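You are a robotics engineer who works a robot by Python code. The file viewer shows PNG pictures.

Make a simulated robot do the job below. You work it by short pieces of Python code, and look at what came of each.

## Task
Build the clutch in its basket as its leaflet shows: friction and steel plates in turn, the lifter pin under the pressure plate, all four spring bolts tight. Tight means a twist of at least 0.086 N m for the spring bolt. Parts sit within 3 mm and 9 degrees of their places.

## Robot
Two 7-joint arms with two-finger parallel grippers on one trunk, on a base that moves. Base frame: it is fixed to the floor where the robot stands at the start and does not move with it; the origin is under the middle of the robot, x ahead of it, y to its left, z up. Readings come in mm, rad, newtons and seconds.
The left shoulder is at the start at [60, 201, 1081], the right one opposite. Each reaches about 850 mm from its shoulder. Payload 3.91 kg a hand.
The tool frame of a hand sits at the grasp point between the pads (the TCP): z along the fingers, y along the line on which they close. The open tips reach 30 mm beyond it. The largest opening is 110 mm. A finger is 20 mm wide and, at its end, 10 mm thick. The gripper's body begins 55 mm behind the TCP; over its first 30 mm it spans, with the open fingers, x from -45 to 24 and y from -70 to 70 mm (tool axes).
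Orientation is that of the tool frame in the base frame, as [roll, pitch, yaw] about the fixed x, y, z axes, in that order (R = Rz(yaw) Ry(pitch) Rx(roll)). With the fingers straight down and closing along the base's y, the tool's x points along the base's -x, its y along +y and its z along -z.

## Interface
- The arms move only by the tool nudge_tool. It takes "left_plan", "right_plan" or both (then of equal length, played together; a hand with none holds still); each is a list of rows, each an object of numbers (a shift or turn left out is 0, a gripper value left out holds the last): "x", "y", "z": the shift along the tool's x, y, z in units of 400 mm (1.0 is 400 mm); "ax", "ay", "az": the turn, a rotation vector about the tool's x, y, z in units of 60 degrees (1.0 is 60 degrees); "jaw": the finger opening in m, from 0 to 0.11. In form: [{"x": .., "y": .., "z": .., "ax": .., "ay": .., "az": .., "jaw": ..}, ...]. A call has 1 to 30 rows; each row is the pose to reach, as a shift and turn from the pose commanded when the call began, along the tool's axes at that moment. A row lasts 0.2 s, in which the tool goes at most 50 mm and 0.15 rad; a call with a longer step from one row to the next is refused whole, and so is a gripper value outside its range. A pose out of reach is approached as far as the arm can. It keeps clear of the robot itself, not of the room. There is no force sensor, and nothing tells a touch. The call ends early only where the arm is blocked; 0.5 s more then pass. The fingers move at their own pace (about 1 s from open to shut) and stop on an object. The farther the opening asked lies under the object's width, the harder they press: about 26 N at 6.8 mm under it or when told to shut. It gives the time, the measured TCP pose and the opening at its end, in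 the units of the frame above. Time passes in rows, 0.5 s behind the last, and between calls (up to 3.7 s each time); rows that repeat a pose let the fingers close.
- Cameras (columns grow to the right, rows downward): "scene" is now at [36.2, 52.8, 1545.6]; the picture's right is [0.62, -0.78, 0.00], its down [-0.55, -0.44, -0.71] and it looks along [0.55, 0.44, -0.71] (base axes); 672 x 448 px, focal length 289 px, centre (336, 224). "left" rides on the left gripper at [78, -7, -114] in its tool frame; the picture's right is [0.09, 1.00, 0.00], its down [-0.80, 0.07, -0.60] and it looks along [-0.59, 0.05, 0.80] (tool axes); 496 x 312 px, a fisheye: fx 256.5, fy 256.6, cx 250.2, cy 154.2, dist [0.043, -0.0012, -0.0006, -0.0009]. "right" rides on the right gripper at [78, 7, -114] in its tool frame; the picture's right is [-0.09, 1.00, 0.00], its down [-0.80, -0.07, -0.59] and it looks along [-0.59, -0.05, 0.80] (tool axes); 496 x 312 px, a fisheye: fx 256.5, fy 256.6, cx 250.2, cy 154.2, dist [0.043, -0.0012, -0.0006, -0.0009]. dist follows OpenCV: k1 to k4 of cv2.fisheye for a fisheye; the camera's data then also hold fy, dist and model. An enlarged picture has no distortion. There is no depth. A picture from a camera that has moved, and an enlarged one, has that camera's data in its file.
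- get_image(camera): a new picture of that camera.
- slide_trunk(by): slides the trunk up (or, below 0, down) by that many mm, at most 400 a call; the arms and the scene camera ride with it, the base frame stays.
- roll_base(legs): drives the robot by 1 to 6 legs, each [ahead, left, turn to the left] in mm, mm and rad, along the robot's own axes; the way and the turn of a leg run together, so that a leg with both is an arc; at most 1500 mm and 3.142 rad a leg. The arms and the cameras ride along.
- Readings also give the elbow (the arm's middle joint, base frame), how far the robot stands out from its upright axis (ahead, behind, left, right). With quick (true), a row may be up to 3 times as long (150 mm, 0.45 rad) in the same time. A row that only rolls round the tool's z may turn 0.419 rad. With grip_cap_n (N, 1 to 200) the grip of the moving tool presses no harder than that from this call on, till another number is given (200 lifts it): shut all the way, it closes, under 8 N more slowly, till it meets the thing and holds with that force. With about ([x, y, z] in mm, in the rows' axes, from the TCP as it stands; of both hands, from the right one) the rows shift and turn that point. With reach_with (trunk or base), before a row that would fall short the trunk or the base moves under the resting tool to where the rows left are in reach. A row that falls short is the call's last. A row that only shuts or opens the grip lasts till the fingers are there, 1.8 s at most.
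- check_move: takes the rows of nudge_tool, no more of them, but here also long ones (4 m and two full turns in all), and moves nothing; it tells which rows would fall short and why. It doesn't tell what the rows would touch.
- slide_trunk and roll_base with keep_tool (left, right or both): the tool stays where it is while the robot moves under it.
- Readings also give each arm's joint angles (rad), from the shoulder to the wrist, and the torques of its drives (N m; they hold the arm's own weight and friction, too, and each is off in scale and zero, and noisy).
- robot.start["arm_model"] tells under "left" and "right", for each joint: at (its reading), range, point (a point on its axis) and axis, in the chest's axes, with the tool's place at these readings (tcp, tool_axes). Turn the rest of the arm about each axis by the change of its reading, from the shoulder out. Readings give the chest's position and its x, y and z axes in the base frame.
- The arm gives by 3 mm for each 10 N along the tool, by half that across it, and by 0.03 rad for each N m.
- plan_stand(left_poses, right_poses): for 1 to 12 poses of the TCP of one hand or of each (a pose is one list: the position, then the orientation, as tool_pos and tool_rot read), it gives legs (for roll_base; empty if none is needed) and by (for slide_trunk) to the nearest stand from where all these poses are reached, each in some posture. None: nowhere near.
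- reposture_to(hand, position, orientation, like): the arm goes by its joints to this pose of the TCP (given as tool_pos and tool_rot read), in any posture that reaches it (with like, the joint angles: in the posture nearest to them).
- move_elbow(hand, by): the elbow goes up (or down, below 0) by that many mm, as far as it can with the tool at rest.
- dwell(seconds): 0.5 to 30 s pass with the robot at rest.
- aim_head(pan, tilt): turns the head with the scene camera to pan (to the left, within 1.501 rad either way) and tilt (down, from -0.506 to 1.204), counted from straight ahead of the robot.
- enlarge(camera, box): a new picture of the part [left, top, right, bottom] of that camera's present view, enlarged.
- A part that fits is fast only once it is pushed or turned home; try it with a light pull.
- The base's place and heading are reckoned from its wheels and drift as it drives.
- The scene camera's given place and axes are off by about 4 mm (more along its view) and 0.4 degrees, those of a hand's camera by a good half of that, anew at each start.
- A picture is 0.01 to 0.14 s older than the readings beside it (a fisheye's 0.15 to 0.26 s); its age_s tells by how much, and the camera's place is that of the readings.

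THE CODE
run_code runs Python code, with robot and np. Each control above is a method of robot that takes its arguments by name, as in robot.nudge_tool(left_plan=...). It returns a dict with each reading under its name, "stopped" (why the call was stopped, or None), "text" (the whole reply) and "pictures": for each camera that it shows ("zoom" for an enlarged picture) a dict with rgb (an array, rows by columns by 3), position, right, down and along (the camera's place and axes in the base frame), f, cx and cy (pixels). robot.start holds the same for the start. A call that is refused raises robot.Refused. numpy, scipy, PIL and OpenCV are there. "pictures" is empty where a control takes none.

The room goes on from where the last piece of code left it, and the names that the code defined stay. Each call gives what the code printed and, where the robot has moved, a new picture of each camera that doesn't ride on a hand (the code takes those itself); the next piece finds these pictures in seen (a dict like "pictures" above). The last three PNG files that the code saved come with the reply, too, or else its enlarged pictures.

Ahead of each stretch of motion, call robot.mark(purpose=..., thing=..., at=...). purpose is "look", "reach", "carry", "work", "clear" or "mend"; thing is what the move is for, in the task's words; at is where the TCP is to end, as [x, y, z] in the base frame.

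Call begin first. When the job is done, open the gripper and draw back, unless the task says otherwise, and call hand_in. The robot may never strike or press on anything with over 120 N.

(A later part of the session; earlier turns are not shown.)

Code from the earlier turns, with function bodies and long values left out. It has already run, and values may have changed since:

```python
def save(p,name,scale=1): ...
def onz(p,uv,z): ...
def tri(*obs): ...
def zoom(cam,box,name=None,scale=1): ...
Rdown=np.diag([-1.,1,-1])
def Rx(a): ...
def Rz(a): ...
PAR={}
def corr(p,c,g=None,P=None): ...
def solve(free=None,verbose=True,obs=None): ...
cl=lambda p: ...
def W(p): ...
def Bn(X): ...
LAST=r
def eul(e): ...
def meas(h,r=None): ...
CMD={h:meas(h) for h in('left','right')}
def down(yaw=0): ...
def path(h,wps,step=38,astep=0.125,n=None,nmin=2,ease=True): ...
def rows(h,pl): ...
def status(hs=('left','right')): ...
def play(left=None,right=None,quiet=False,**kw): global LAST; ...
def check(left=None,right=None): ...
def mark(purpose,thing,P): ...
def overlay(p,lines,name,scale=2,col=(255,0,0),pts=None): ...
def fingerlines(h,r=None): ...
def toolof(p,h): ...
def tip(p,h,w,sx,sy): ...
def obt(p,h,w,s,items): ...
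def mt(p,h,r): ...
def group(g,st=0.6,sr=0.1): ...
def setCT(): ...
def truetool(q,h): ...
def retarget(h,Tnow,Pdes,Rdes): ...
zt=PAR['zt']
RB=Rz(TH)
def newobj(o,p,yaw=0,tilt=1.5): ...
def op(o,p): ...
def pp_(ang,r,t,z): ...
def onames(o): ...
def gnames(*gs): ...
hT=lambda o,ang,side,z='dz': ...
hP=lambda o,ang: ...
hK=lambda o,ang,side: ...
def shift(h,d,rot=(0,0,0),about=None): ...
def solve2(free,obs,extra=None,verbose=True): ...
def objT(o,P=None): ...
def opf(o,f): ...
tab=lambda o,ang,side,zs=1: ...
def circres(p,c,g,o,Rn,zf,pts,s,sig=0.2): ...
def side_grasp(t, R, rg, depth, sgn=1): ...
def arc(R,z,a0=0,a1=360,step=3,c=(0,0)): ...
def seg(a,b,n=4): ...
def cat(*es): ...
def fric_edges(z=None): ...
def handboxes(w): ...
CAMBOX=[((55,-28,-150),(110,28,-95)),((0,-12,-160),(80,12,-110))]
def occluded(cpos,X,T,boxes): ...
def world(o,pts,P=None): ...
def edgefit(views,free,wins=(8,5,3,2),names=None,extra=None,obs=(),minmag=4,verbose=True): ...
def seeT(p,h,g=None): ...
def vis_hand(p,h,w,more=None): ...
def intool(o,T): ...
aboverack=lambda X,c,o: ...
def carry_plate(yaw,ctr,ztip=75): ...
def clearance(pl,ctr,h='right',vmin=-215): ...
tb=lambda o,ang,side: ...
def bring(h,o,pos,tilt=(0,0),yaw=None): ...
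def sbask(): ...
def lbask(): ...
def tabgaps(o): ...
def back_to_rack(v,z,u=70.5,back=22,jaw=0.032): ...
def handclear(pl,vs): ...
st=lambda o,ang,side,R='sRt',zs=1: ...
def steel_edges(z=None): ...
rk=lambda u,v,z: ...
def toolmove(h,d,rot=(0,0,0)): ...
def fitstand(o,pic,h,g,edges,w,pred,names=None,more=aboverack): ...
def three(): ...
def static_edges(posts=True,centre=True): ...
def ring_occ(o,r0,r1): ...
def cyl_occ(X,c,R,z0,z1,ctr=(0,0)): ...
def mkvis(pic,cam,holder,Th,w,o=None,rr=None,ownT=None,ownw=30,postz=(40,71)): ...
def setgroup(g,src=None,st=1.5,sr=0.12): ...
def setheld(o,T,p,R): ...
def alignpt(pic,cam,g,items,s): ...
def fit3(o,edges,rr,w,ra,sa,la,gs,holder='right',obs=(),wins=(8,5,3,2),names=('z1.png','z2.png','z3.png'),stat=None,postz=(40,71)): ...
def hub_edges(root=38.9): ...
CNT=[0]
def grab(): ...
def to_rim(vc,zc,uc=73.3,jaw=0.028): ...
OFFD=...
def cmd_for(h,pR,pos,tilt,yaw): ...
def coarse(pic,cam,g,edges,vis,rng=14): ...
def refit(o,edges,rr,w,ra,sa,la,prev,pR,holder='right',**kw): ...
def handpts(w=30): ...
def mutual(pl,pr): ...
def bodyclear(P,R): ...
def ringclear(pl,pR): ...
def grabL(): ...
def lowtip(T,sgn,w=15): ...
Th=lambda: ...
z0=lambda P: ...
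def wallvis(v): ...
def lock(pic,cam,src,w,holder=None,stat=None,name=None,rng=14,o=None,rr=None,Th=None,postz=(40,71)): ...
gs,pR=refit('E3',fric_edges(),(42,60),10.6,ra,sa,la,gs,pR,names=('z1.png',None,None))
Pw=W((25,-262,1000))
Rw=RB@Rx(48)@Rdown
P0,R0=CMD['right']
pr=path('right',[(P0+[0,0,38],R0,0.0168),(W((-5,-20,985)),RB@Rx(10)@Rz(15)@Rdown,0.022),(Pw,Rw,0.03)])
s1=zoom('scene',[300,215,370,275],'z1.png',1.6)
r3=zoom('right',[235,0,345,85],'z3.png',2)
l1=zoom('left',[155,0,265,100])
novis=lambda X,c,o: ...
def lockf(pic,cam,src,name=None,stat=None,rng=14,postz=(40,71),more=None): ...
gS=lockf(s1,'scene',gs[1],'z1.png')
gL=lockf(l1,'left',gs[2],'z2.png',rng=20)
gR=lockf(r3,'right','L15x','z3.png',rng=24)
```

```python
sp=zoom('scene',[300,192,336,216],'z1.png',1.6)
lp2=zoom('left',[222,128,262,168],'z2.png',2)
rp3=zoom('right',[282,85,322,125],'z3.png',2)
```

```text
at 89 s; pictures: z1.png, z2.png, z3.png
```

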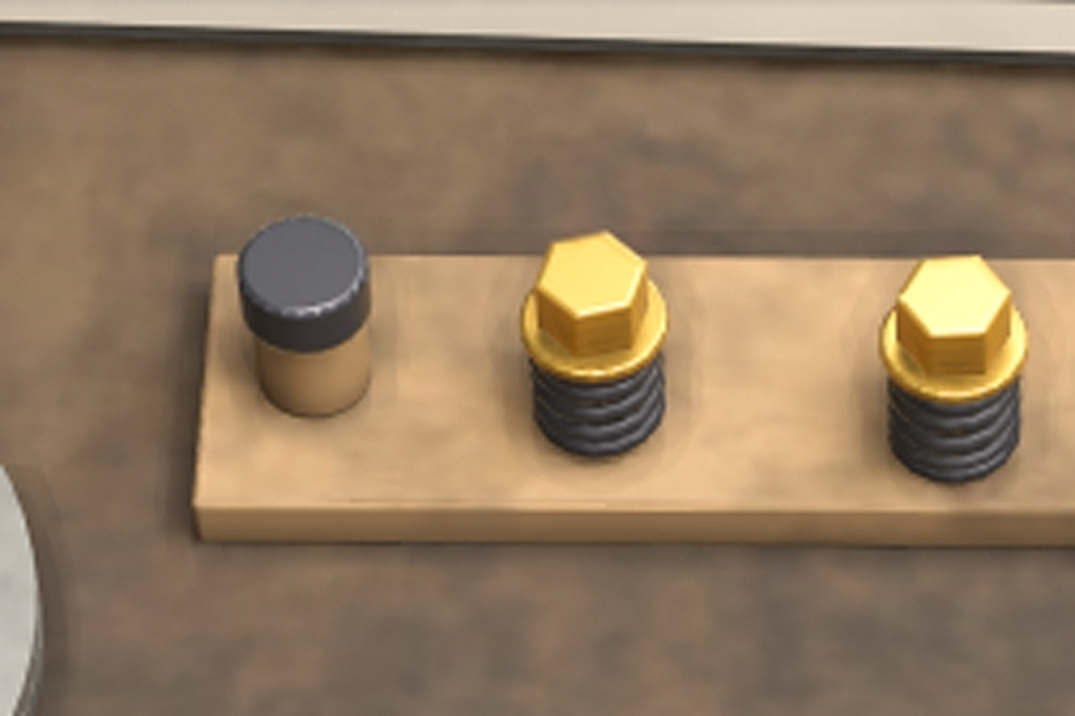

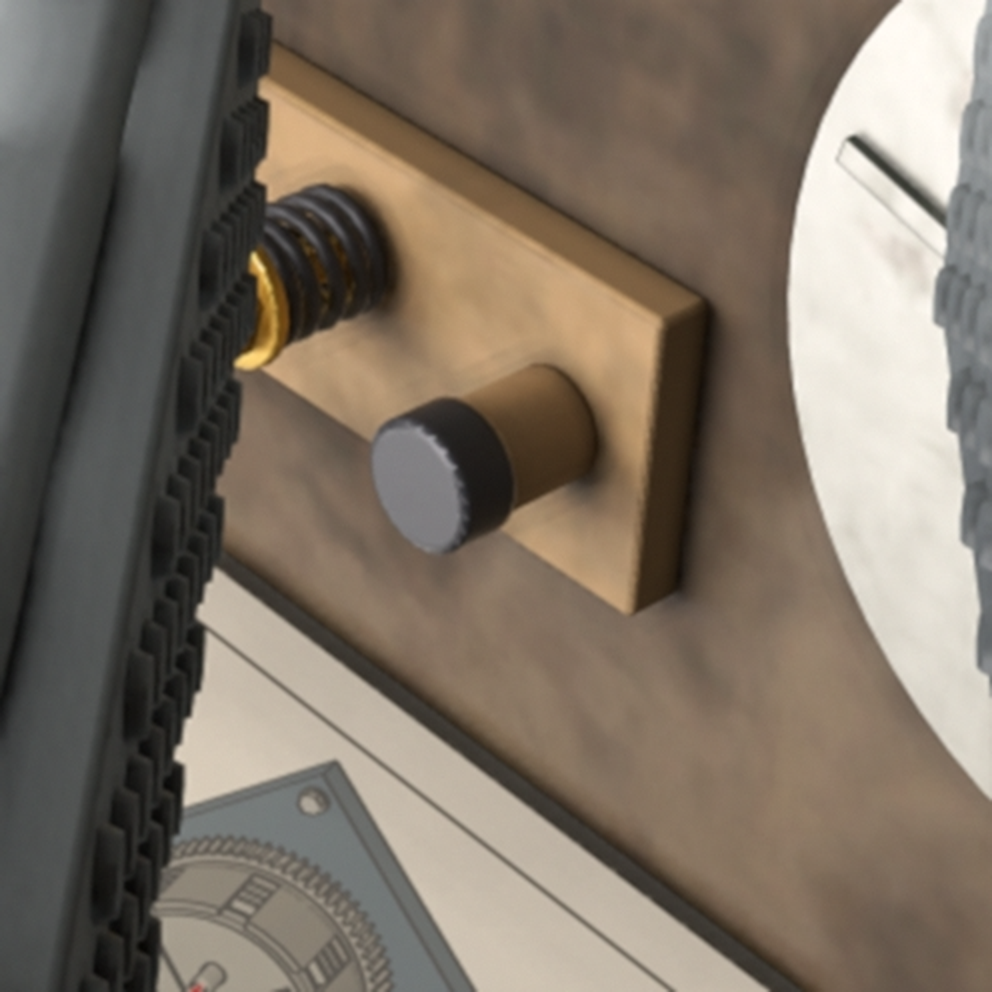

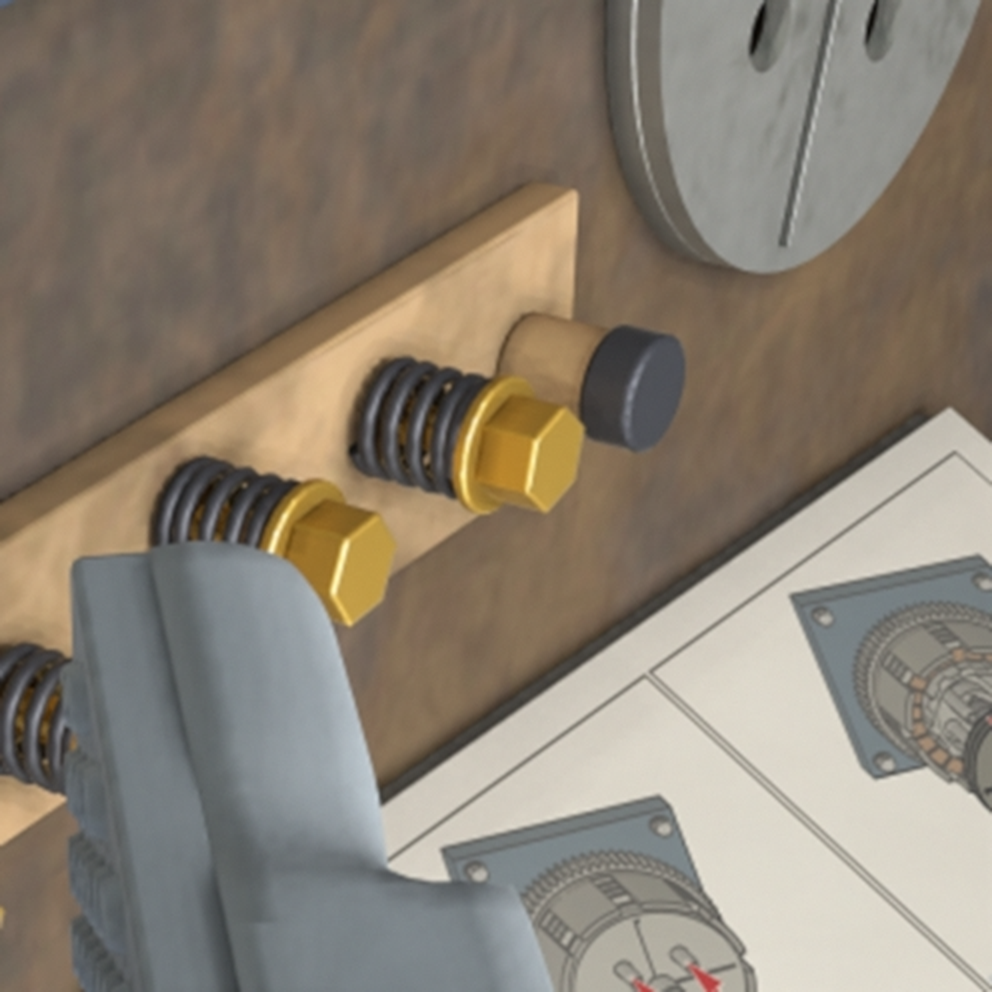

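```python
qs=corr(sp,'scene',gS); ql=corr(lp2,'left',gL); qr=corr(rp3,'right',gR)
def T3(*it):
    X,r=tri(*[(q,np.array(uv)/s) for q,uv,s in it]); b=Bn(X); b[2]-=zt; return np.round(b,2),r
print('pin',T3((qs,(303,265),1.6),(ql,(419,484),2),(qr,(657,391),2)))
print('pin SL',T3((qs,(303,265),1.6),(ql,(419,484),2)))
print('pin SR',T3((qs,(303,265),1.6),(qr,(657,391),2)))
print('strip',T3((qs,(197,507),1.6),(ql,(666,322),2),(qr,(577,190),2)))
print('strip foot',T3((qs,(202,542),1.6),(ql,(706,303),2),(qr,(528,184),2)))
print('b4',T3((qs,(592,273),1.6),(qr,(556,458),2)))
print('b3',T3((qs,(954,296),1.6),(qr,(364,568),2)))
pin,_=T3((qs,(303,265),1.6),(ql,(419,484),2),(qr,(657,391),2))
def circ(c,R,z,n=60):
    a=np.linspace(0,2*np.pi,n); return [W((c[0]+R*np.cos(t),c[1]+R*np.sin(t),zt+z)) for t in a]
Ls=[circ(pin,7.5,pin[2]-0.5),circ(pin,7.5,pin[2]-8),circ(pin,6.5,8)]
overlay(qs,Ls,'z1.png',1.6); overlay(ql,Ls,'z2.png',2); overlay(qr,Ls,'z3.png',2)
```

```text
pin (array([152.78,  79.62,  28.79]), [0.67, 0.5, 0.35])
pin SL (array([153.6 ,  79.23,  27.97]), [0.39, 0.39])
pin SR (array([152.41,  79.09,  29.5 ]), [0.32, 0.32])
strip (array([133.42,  93.06,   7.18]), [0.69, 0.59, 0.47])
strip foot (array([133.76,  92.73,   0.11]), [0.3, 0.22, 0.19])
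b4 (array([146.91,  44.17,  34.9 ]), [0.32, 0.32])
b3 (array([144.15,   1.38,  34.43]), [0.28, 0.28])
at 89 s; pictures: z1.png, z2.png, z3.png
```

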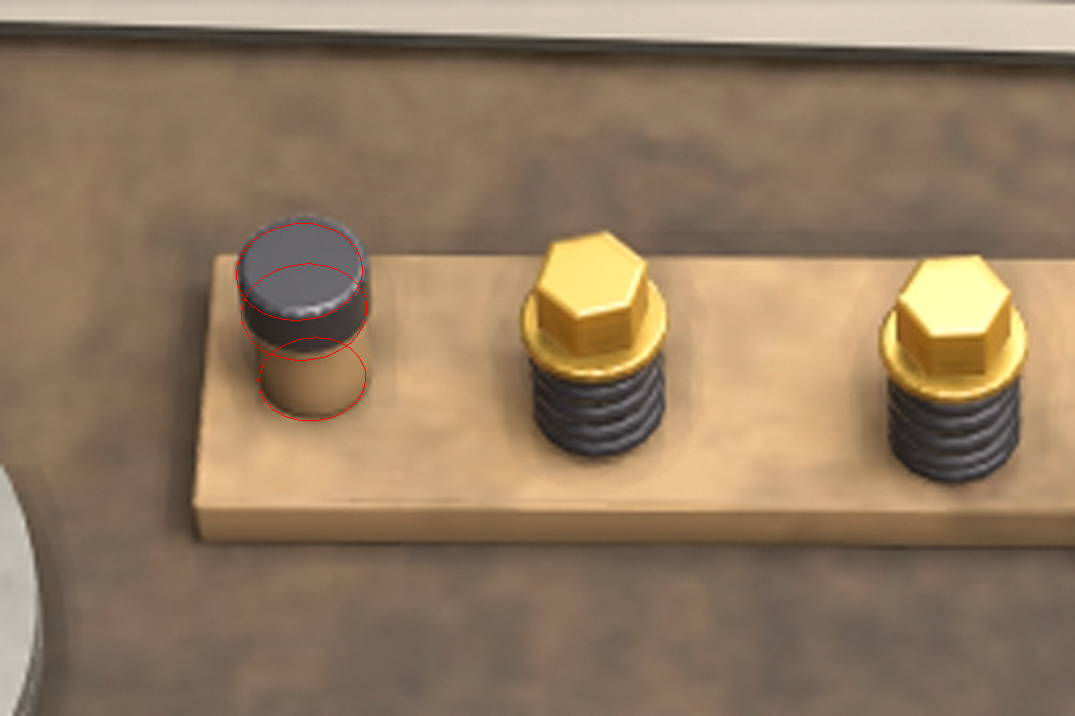

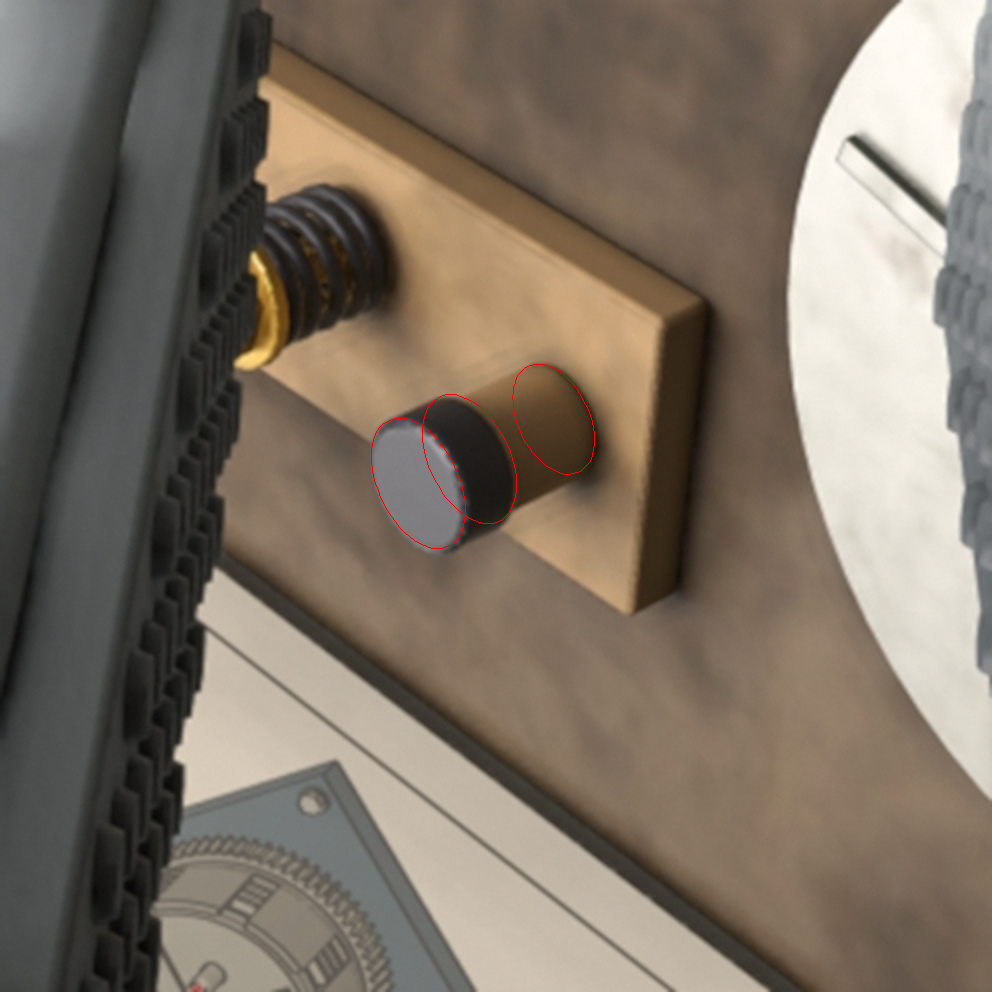

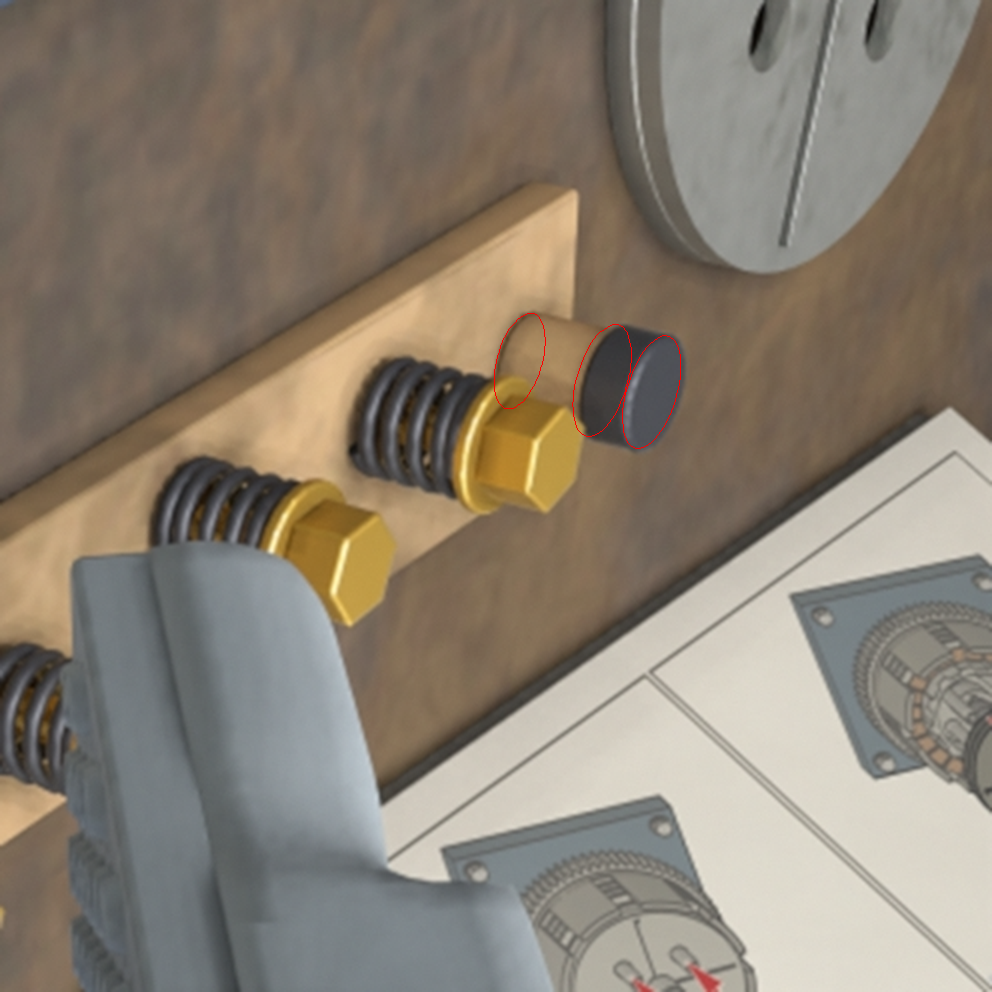

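```python
print(OFFD)
pin=np.array([153.0,79.4,28.8])
Pt=W((pin[0]+2,pin[1]-2,zt+pin[2]+12+30-2))
pl=path('left',[(W((125,110,945)),RB@Rx(-8)@Rdown,0.026),(Pt,down(0),0.025)])
check(left=pl); print([np.round(Bn(p[0])).tolist() for p in pl])
mark('reach','lifter pin',W((pin[0],pin[1],zt+52.7)))
play(left=pl)
la=zoom('left',[215,60,345,190],'z1.png',2); ra=zoom('right',[282,85,322,125],'z2.png',2); sa=zoom('scene',[290,180,344,216],'z3.png',1.6)
```

```text
{'right': (array([-1.8,  2.9,  0.2]), array([ 0.2 ,  0.2 , -0.15])), 'left': (array([-2.3,  1.5,  1. ]), array([0. , 0.1, 0.2]))}
left 10 every row is in reach
[[13.0, 226.0, 995.0], [31.0, 209.0, 993.0], [52.0, 186.0, 988.0], [73.0, 165.0, 980.0], [92.0, 145.0, 969.0], [109.0, 127.0, 957.0], [126.0, 109.0, 944.0], [141.0, 93.0, 923.0], [151.0, 82.0, 902.0], [155.0, 77.0, 891.0]]
t 91.2 rows 10 chest [70.4, 414.1, 1080.3]
left B [153.8  77.2 890.8] meas-cmd [-1.2 -0.2 -0.4] [ 0.03  0.11 -0.  ] w 25.0 q [-0.23  1.13 -0.03  1.03 -0.36  1.09  0.39] tq [-8.04, -15.51, 2.13, -5.3, -0.02, -0.09, -0.11]
at 91 s; pictures: scene, z1.png, z2.png, z3.png
```

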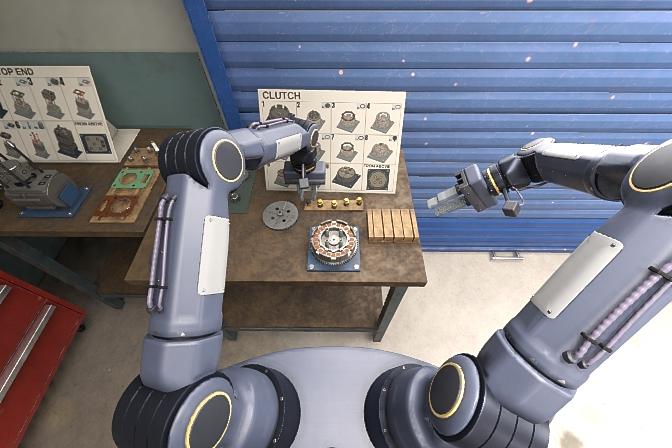

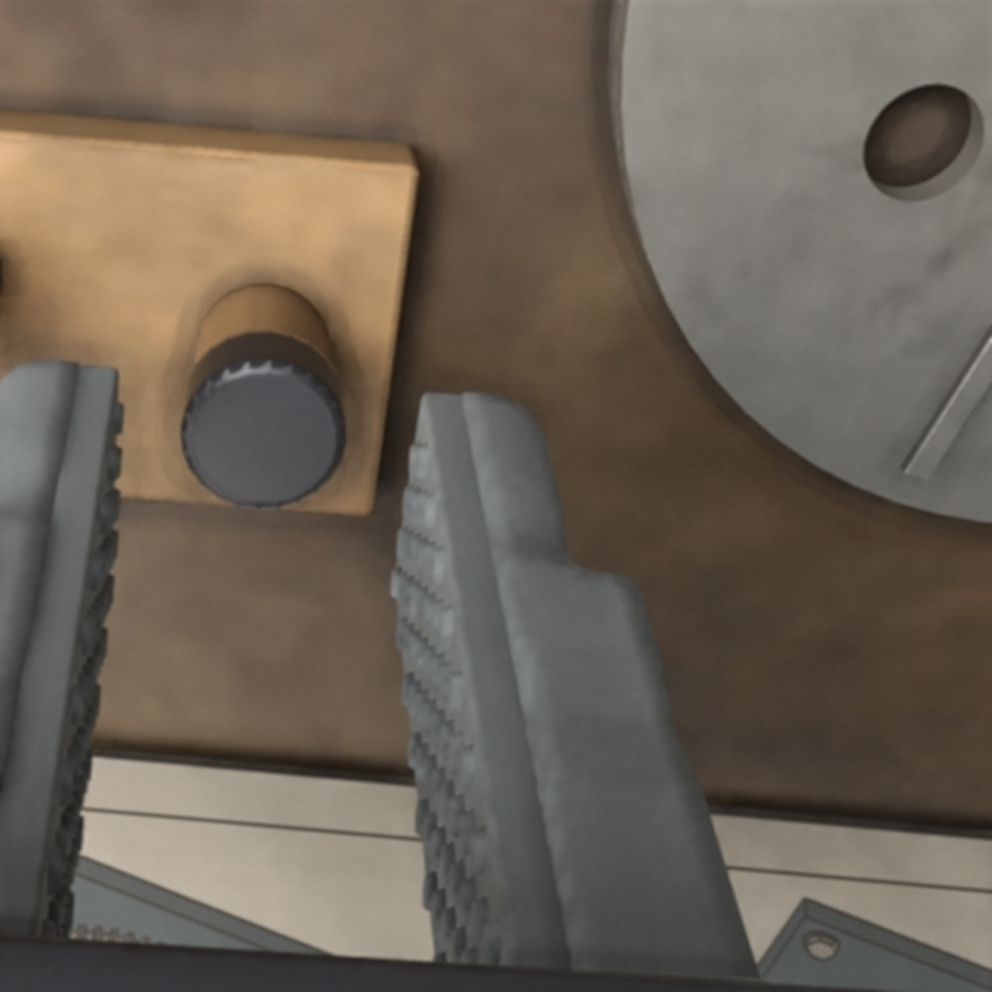

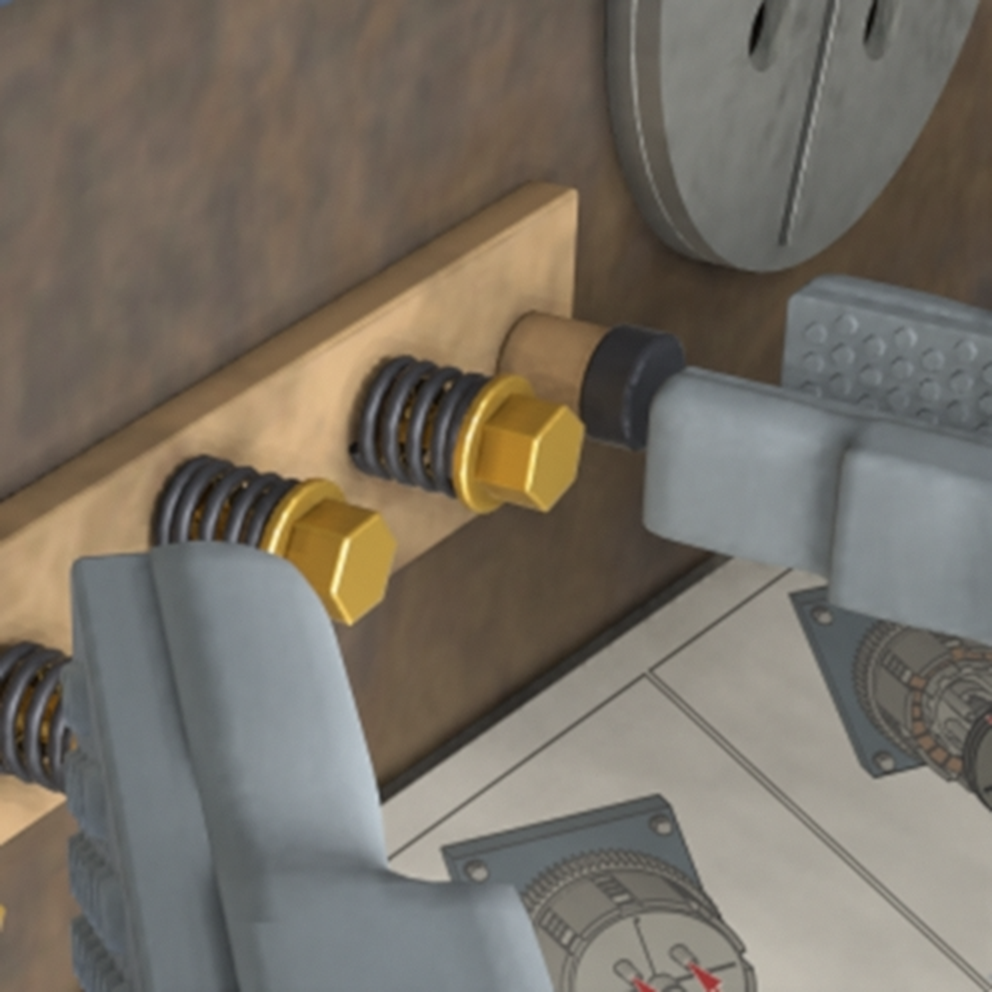

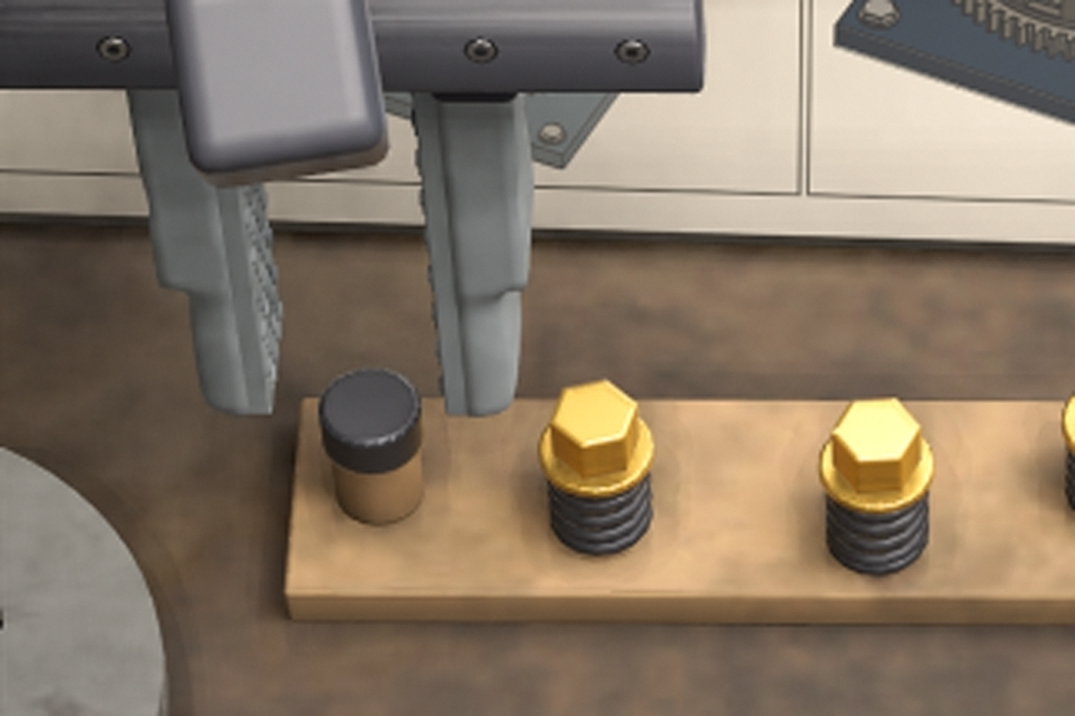

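```python
def fixpt(b): 
    X=W((b[0],b[1],zt+b[2])); return lambda P:X
def ptlock(pic,cam,src,s,items,free='t',st=3):
    CNT[0]+=1; g=f'K{CNT[0]}x'; setgroup(g,src,st)
    o=[(pic,cam,g,[fixpt(b) for b,_ in items],np.array([uv for _,uv in items],float)/s,1.2/s)]
    solve(gnames(g)[:3] if free=='t' else gnames(g),obs=o); return g
print(gnames('x'))
sc1=(133.7,92.9,7.2)
b4=(147.3,44.2,34.4)
gS2=ptlock(sa,'scene',gS,1.6,[(pin,(370,402)),(sc1,(286,594)),((133.7,92.9,0),(290,619))])
qs2=corr(sa,'scene',gS2)
print('Lfinger corner',T3((qs2,(271,413),1.6),(qr,(791,296),2)))
print('Rfinger corner',T3((qs2,(447,415),1.6),(qr,(688,368),2)))
ql2=corr(la,'left'); T=truetool(ql2,'left')
Xp=onz(ql2,np.array((264,436))/2,zt+pin[2]); print('pin by left cam',Bn(Xp),'tool',Bn(T[0]), 'rel',Bn(Xp)-Bn(T[0]))
Xs=onz(ql2,np.array((416,167))/2,zt+7.2); print('strip corner',Bn(Xs))
print(np.round(RB.T@T[1],3))
lpp=zoom('left',[290,10,450,160],'z1.png',2); lfull=robot.get_image(camera='left')['pictures']['left']; save(lfull,'z2.png',2)
```

```text
['x_t0', 'x_t1', 'x_t2', 'x_r0', 'x_r1', 'x_r2']
K24x 3 rms 1.4 max 2.8 at 1
Lfinger corner (array([141.41,  92.63,  40.54]), [0.02, 0.02])
Rfinger corner (array([141.54,  66.23,  40.3 ]), [0.13, 0.13])
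pin by left cam [155.413  78.37  851.2  ] tool [153.831  77.912 892.596] rel [  1.582   0.458 -41.396]
strip corner [135.784  91.718 829.6  ]
[[-1.    -0.001 -0.003]
 [-0.001  1.     0.001]
 [ 0.003  0.001 -1.   ]]
at 91 s; pictures: z1.png, z2.png
```

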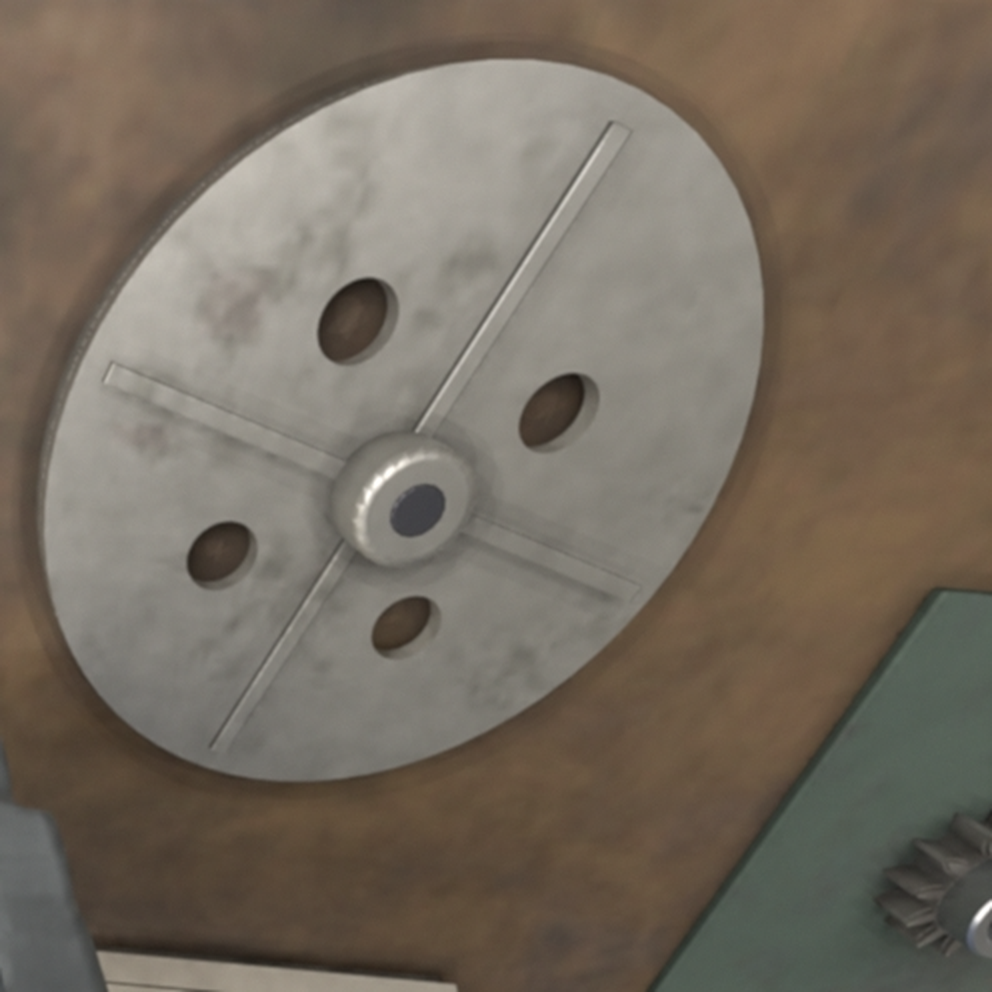

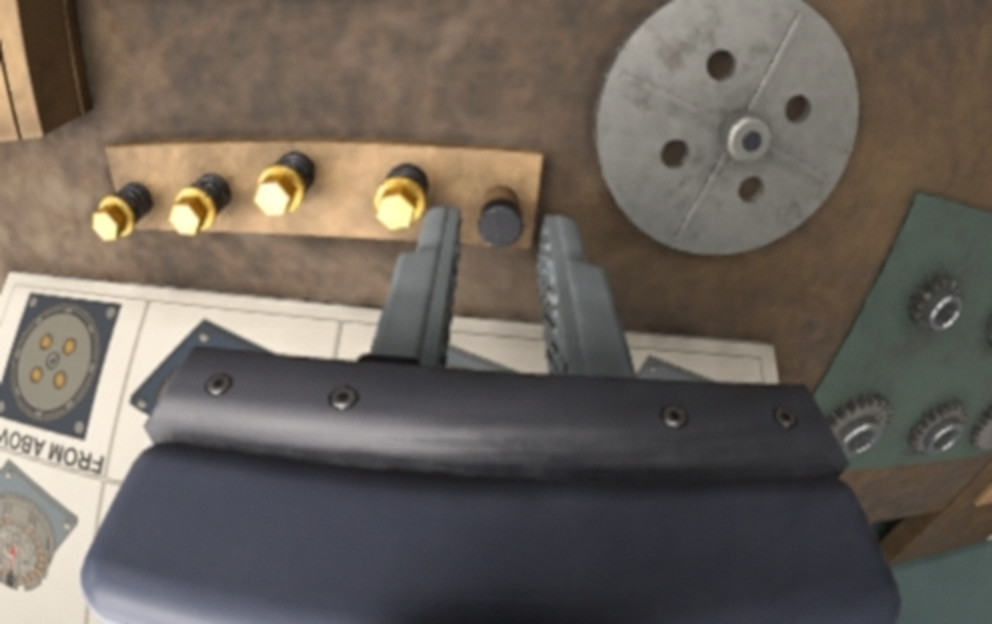

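```python
lb1=zoom('left',[35,65,135,135]); lb2=zoom('left',[115,60,235,130])
Pg,Rg=shift('left',(1.5,0.1,-17.7))
pl=path('left',[(Pg+[0,0,7],Rg,0.025),(Pg,Rg,0.025)],step=9,ease=False)+[(Pg,Rg,0.025),(Pg,Rg,0.008)]
mark('reach','lifter pin',Pg)
play(left=pl)
la=zoom('left',[215,60,345,190],'z1.png',2); ra=zoom('right',[282,85,322,125],'z2.png',2); sa=zoom('scene',[290,180,344,216],'z3.png',1.6)
```

```text
t 92.7 rows 4 chest [70.4, 414.1, 1080.3]
left B [157.2  78.6 873.9] meas-cmd [0.7 1.1 0.4] [ 0.03  0.11 -0.  ] w 14.8 q [-0.22  1.16 -0.03  1.01 -0.36  1.07  0.39] tq [-8.29, -15.39, 2.08, -5.58, -0.04, 0.06, -0.05]
at 93 s; pictures: scene, z1.png, z2.png, z3.png
```

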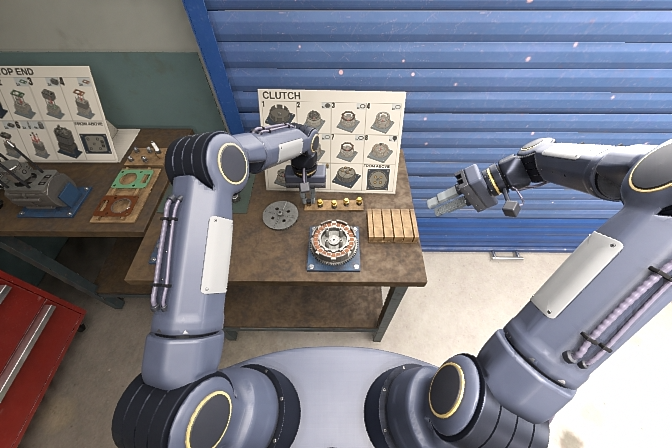

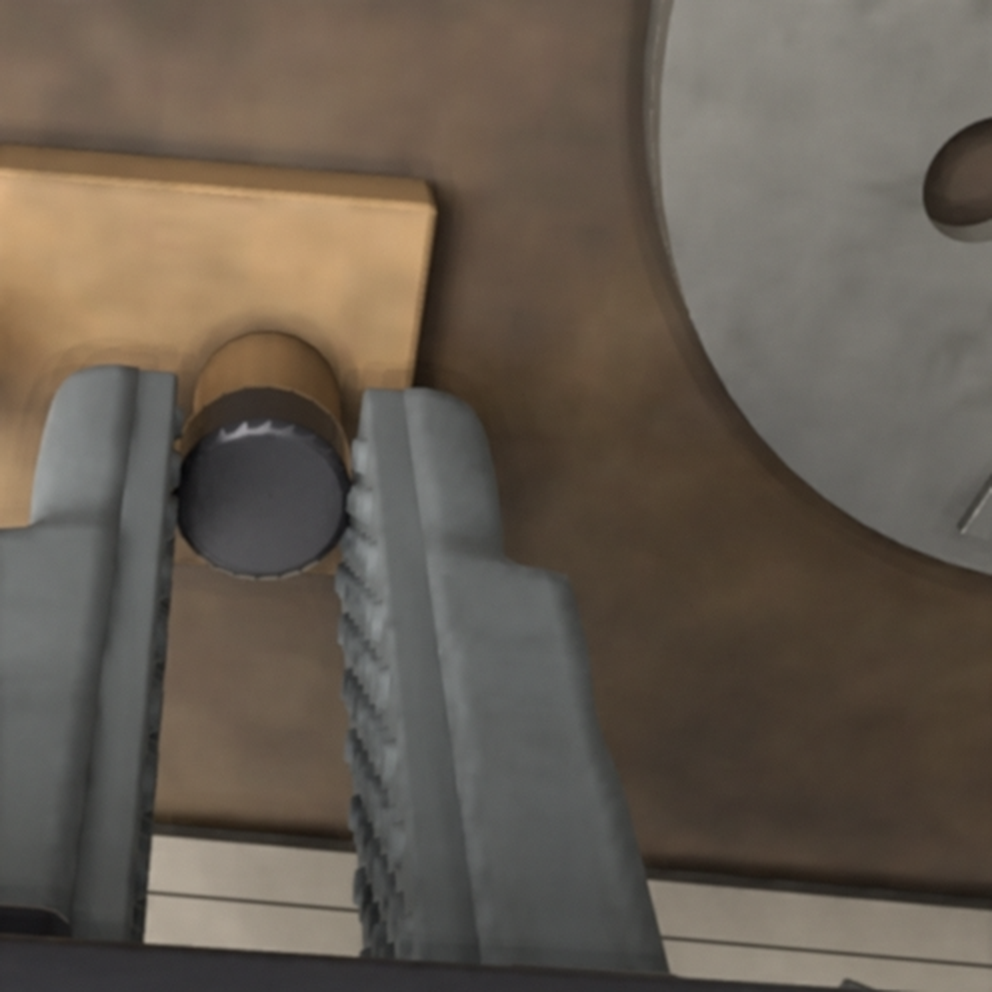

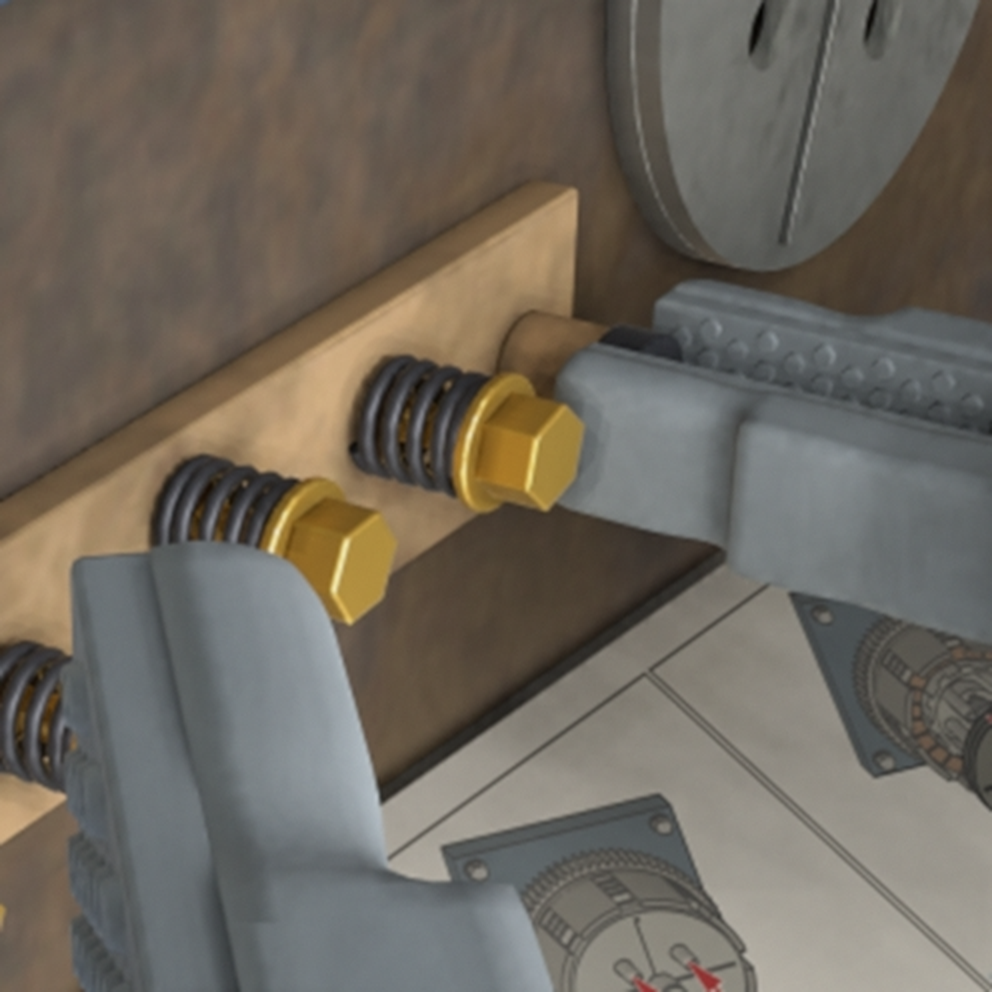

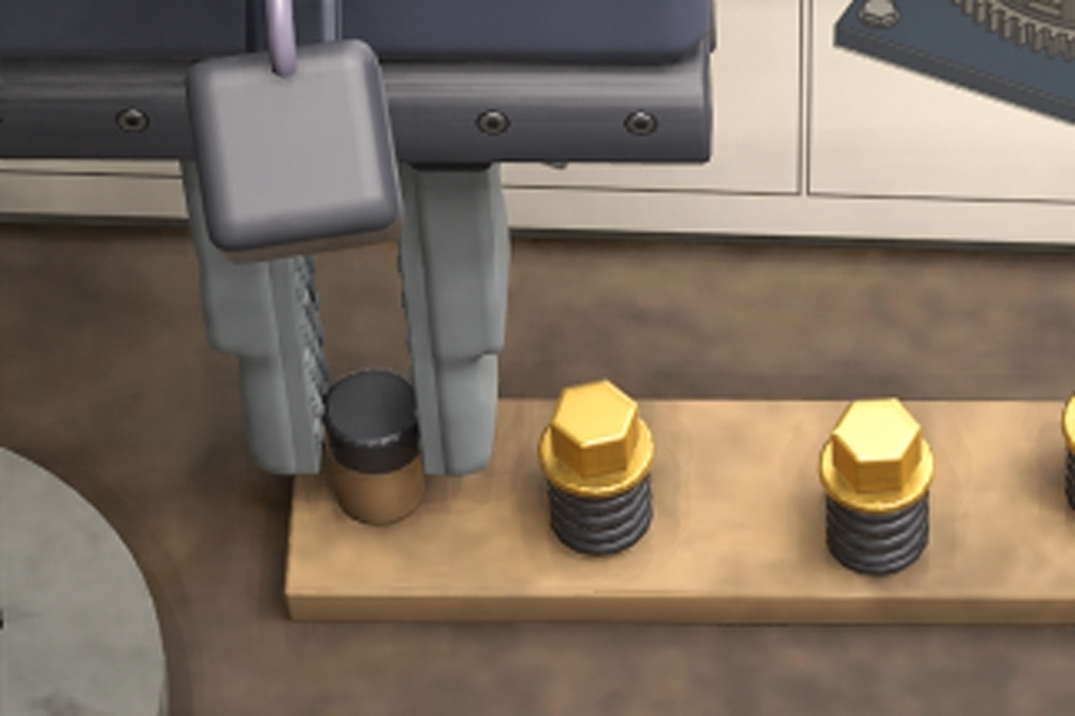

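```python
print('Lfinger corner',T3((qs2,(319,474),1.6),(qr,(657,300),2)))
print('Rfinger corner',T3((qs2,(426,474),1.6),(qr,(598,344),2)))
la_pin0=la
P0,R0=CMD['left']
Pt=W((2.0,-1.7,zt+74+30-1.8))
pl=path('left',[(P0+[0,0,10],R0),(P0+[0,0,24],R0)],step=12,ease=False)
CM=CMD['left']; CMD['left']=(pl[-1][0],pl[-1][1])
pl+=path('left',[(W((135,68,zt+108)),R0),(W((60,28,zt+132)),R0),(W((8,1,zt+124)),R0),(Pt,R0)],step=30); CMD['left']=CM
print([np.round(Bn(p[0])-[0,0,zt+30]).tolist() for p in pl]); check(left=pl)
mark('carry','lifter pin',W((0,0,zt+80)))
play(left=pl)
la=zoom('left',[180,0,430,215],'z1.png',2); sa=zoom('scene',[300,215,370,275],'z2.png',1.6); ra=zoom('right',[235,0,345,85],'z3.png',2)
```

```text
Lfinger corner (array([143.24,  86.97,  24.06]), [0.1, 0.1])
Rfinger corner (array([143.09,  70.58,  24.69]), [0.3, 0.3])
[[157.0, 78.0, 33.0], [157.0, 78.0, 45.0], [152.0, 76.0, 54.0], [142.0, 71.0, 71.0], [126.0, 63.0, 84.0], [104.0, 52.0, 93.0], [81.0, 39.0, 100.0], [58.0, 27.0, 102.0], [32.0, 13.0, 100.0], [11.0, 2.0, 95.0], [4.0, -1.0, 83.0], [2.0, -2.0, 72.0]]
left 12 every row is in reach
t 95.5 rows 12 chest [70.1, 413.8, 1080.3]
left B [  0.9  -3.6 924.8] meas-cmd [-1.1 -1.9  0.2] [0.03 0.11 0.11] w 14.8 q [-0.52  0.86 -0.05  1.61 -0.36  0.87  0.73] tq [-6.35, -12.06, 2.07, -4.7, -0.06, -0.02, -0.06]
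at 96 s; pictures: scene, z1.png, z2.png, z3.png
```

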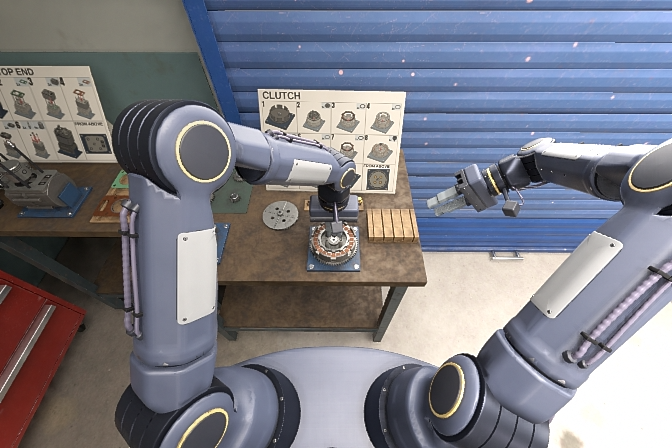

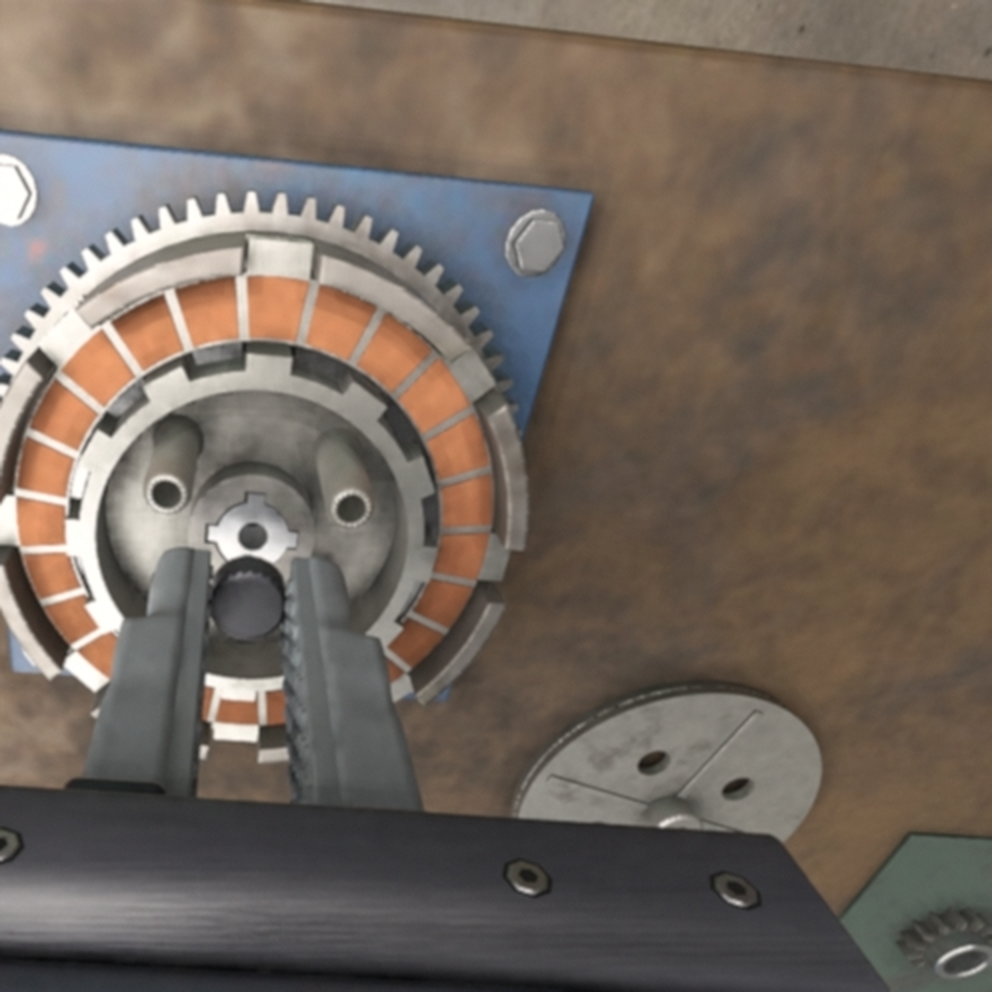

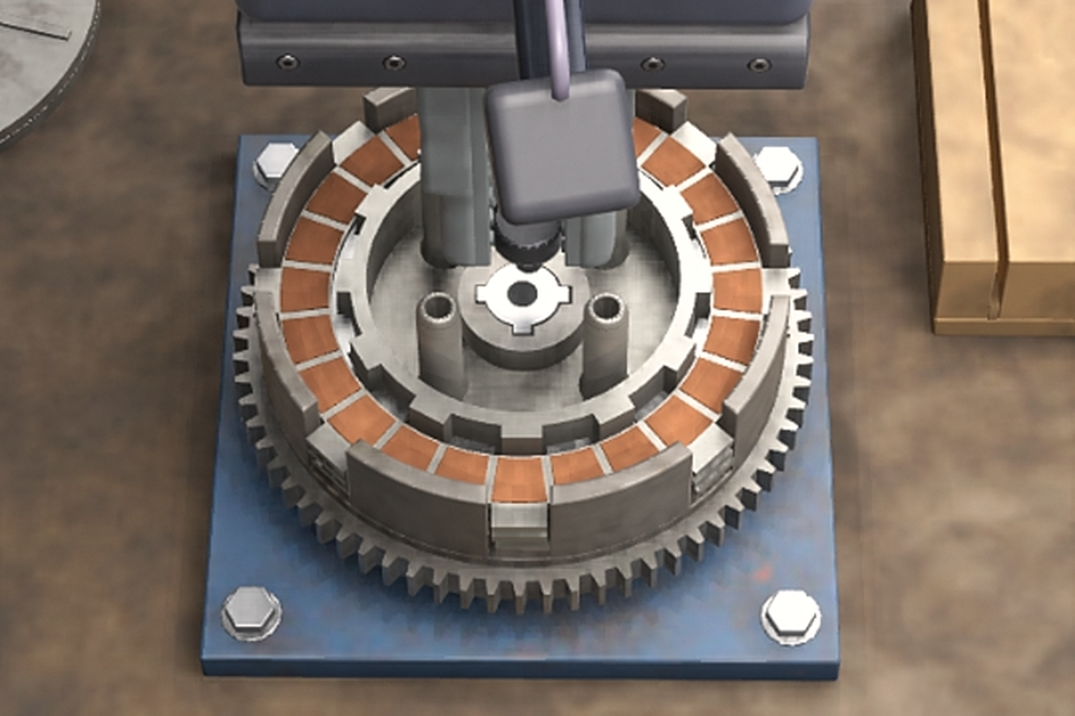

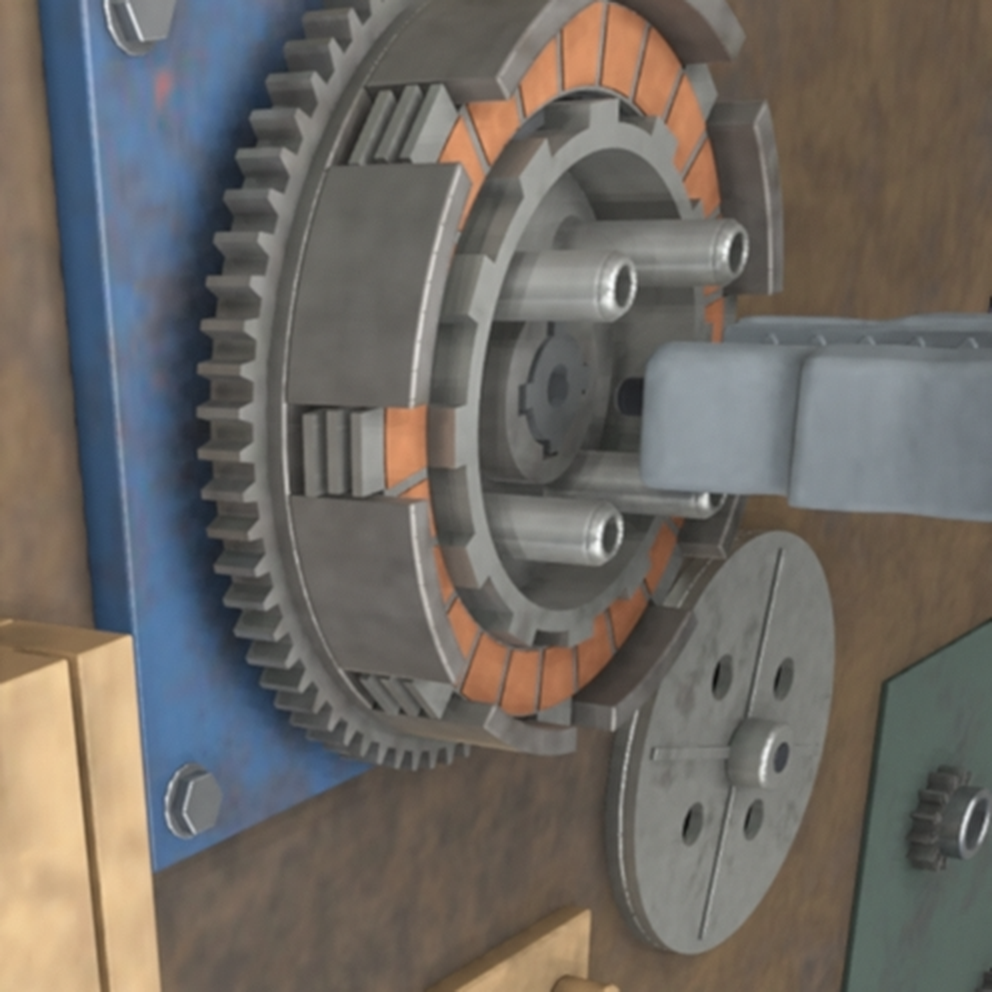

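```python
def relock(pic,cam,src,holder=None,w=15,name=None,stat=None,rng=12,more=None,postz=(40,71)):
    m=more
    if holder and holder!=cam:
        Th=meas(holder)
        m=lambda X,c,o:(~occluded(c,X,Th,handboxes(w)+CAMBOX))&(more(X,c,o) if more else True)
    return lockf(pic,cam,src,name,stat,rng,postz,m)
gS=relock(sa,'scene',gS,'left'); gR=relock(ra,'right',gR,'left'); gL=relock(la,'left','K17x','left',rng=20)
print(Bn(seeT(la,'left',gL)[0])-[0,0,zt], np.round(RB.T@seeT(la,'left',gL)[1],3))
lz=zoom('left',[222,98,282,158],'z1.png',2); sz_=zoom('scene',[322,226,346,246],'z2.png',1.6); rz=zoom('right',[285,20,325,52],'z3.png',2)
```

```text
K25x/None n=160 med=0.29px

K26x/None n=183 med=0.62px

K27x/None n=176 med=0.32px

[  1.288  -1.075 105.238] [[-1.     0.001 -0.005]
 [ 0.001  1.     0.001]
 [ 0.005  0.001 -1.   ]]
at 96 s; pictures: z1.png, z2.png, z3.png
```

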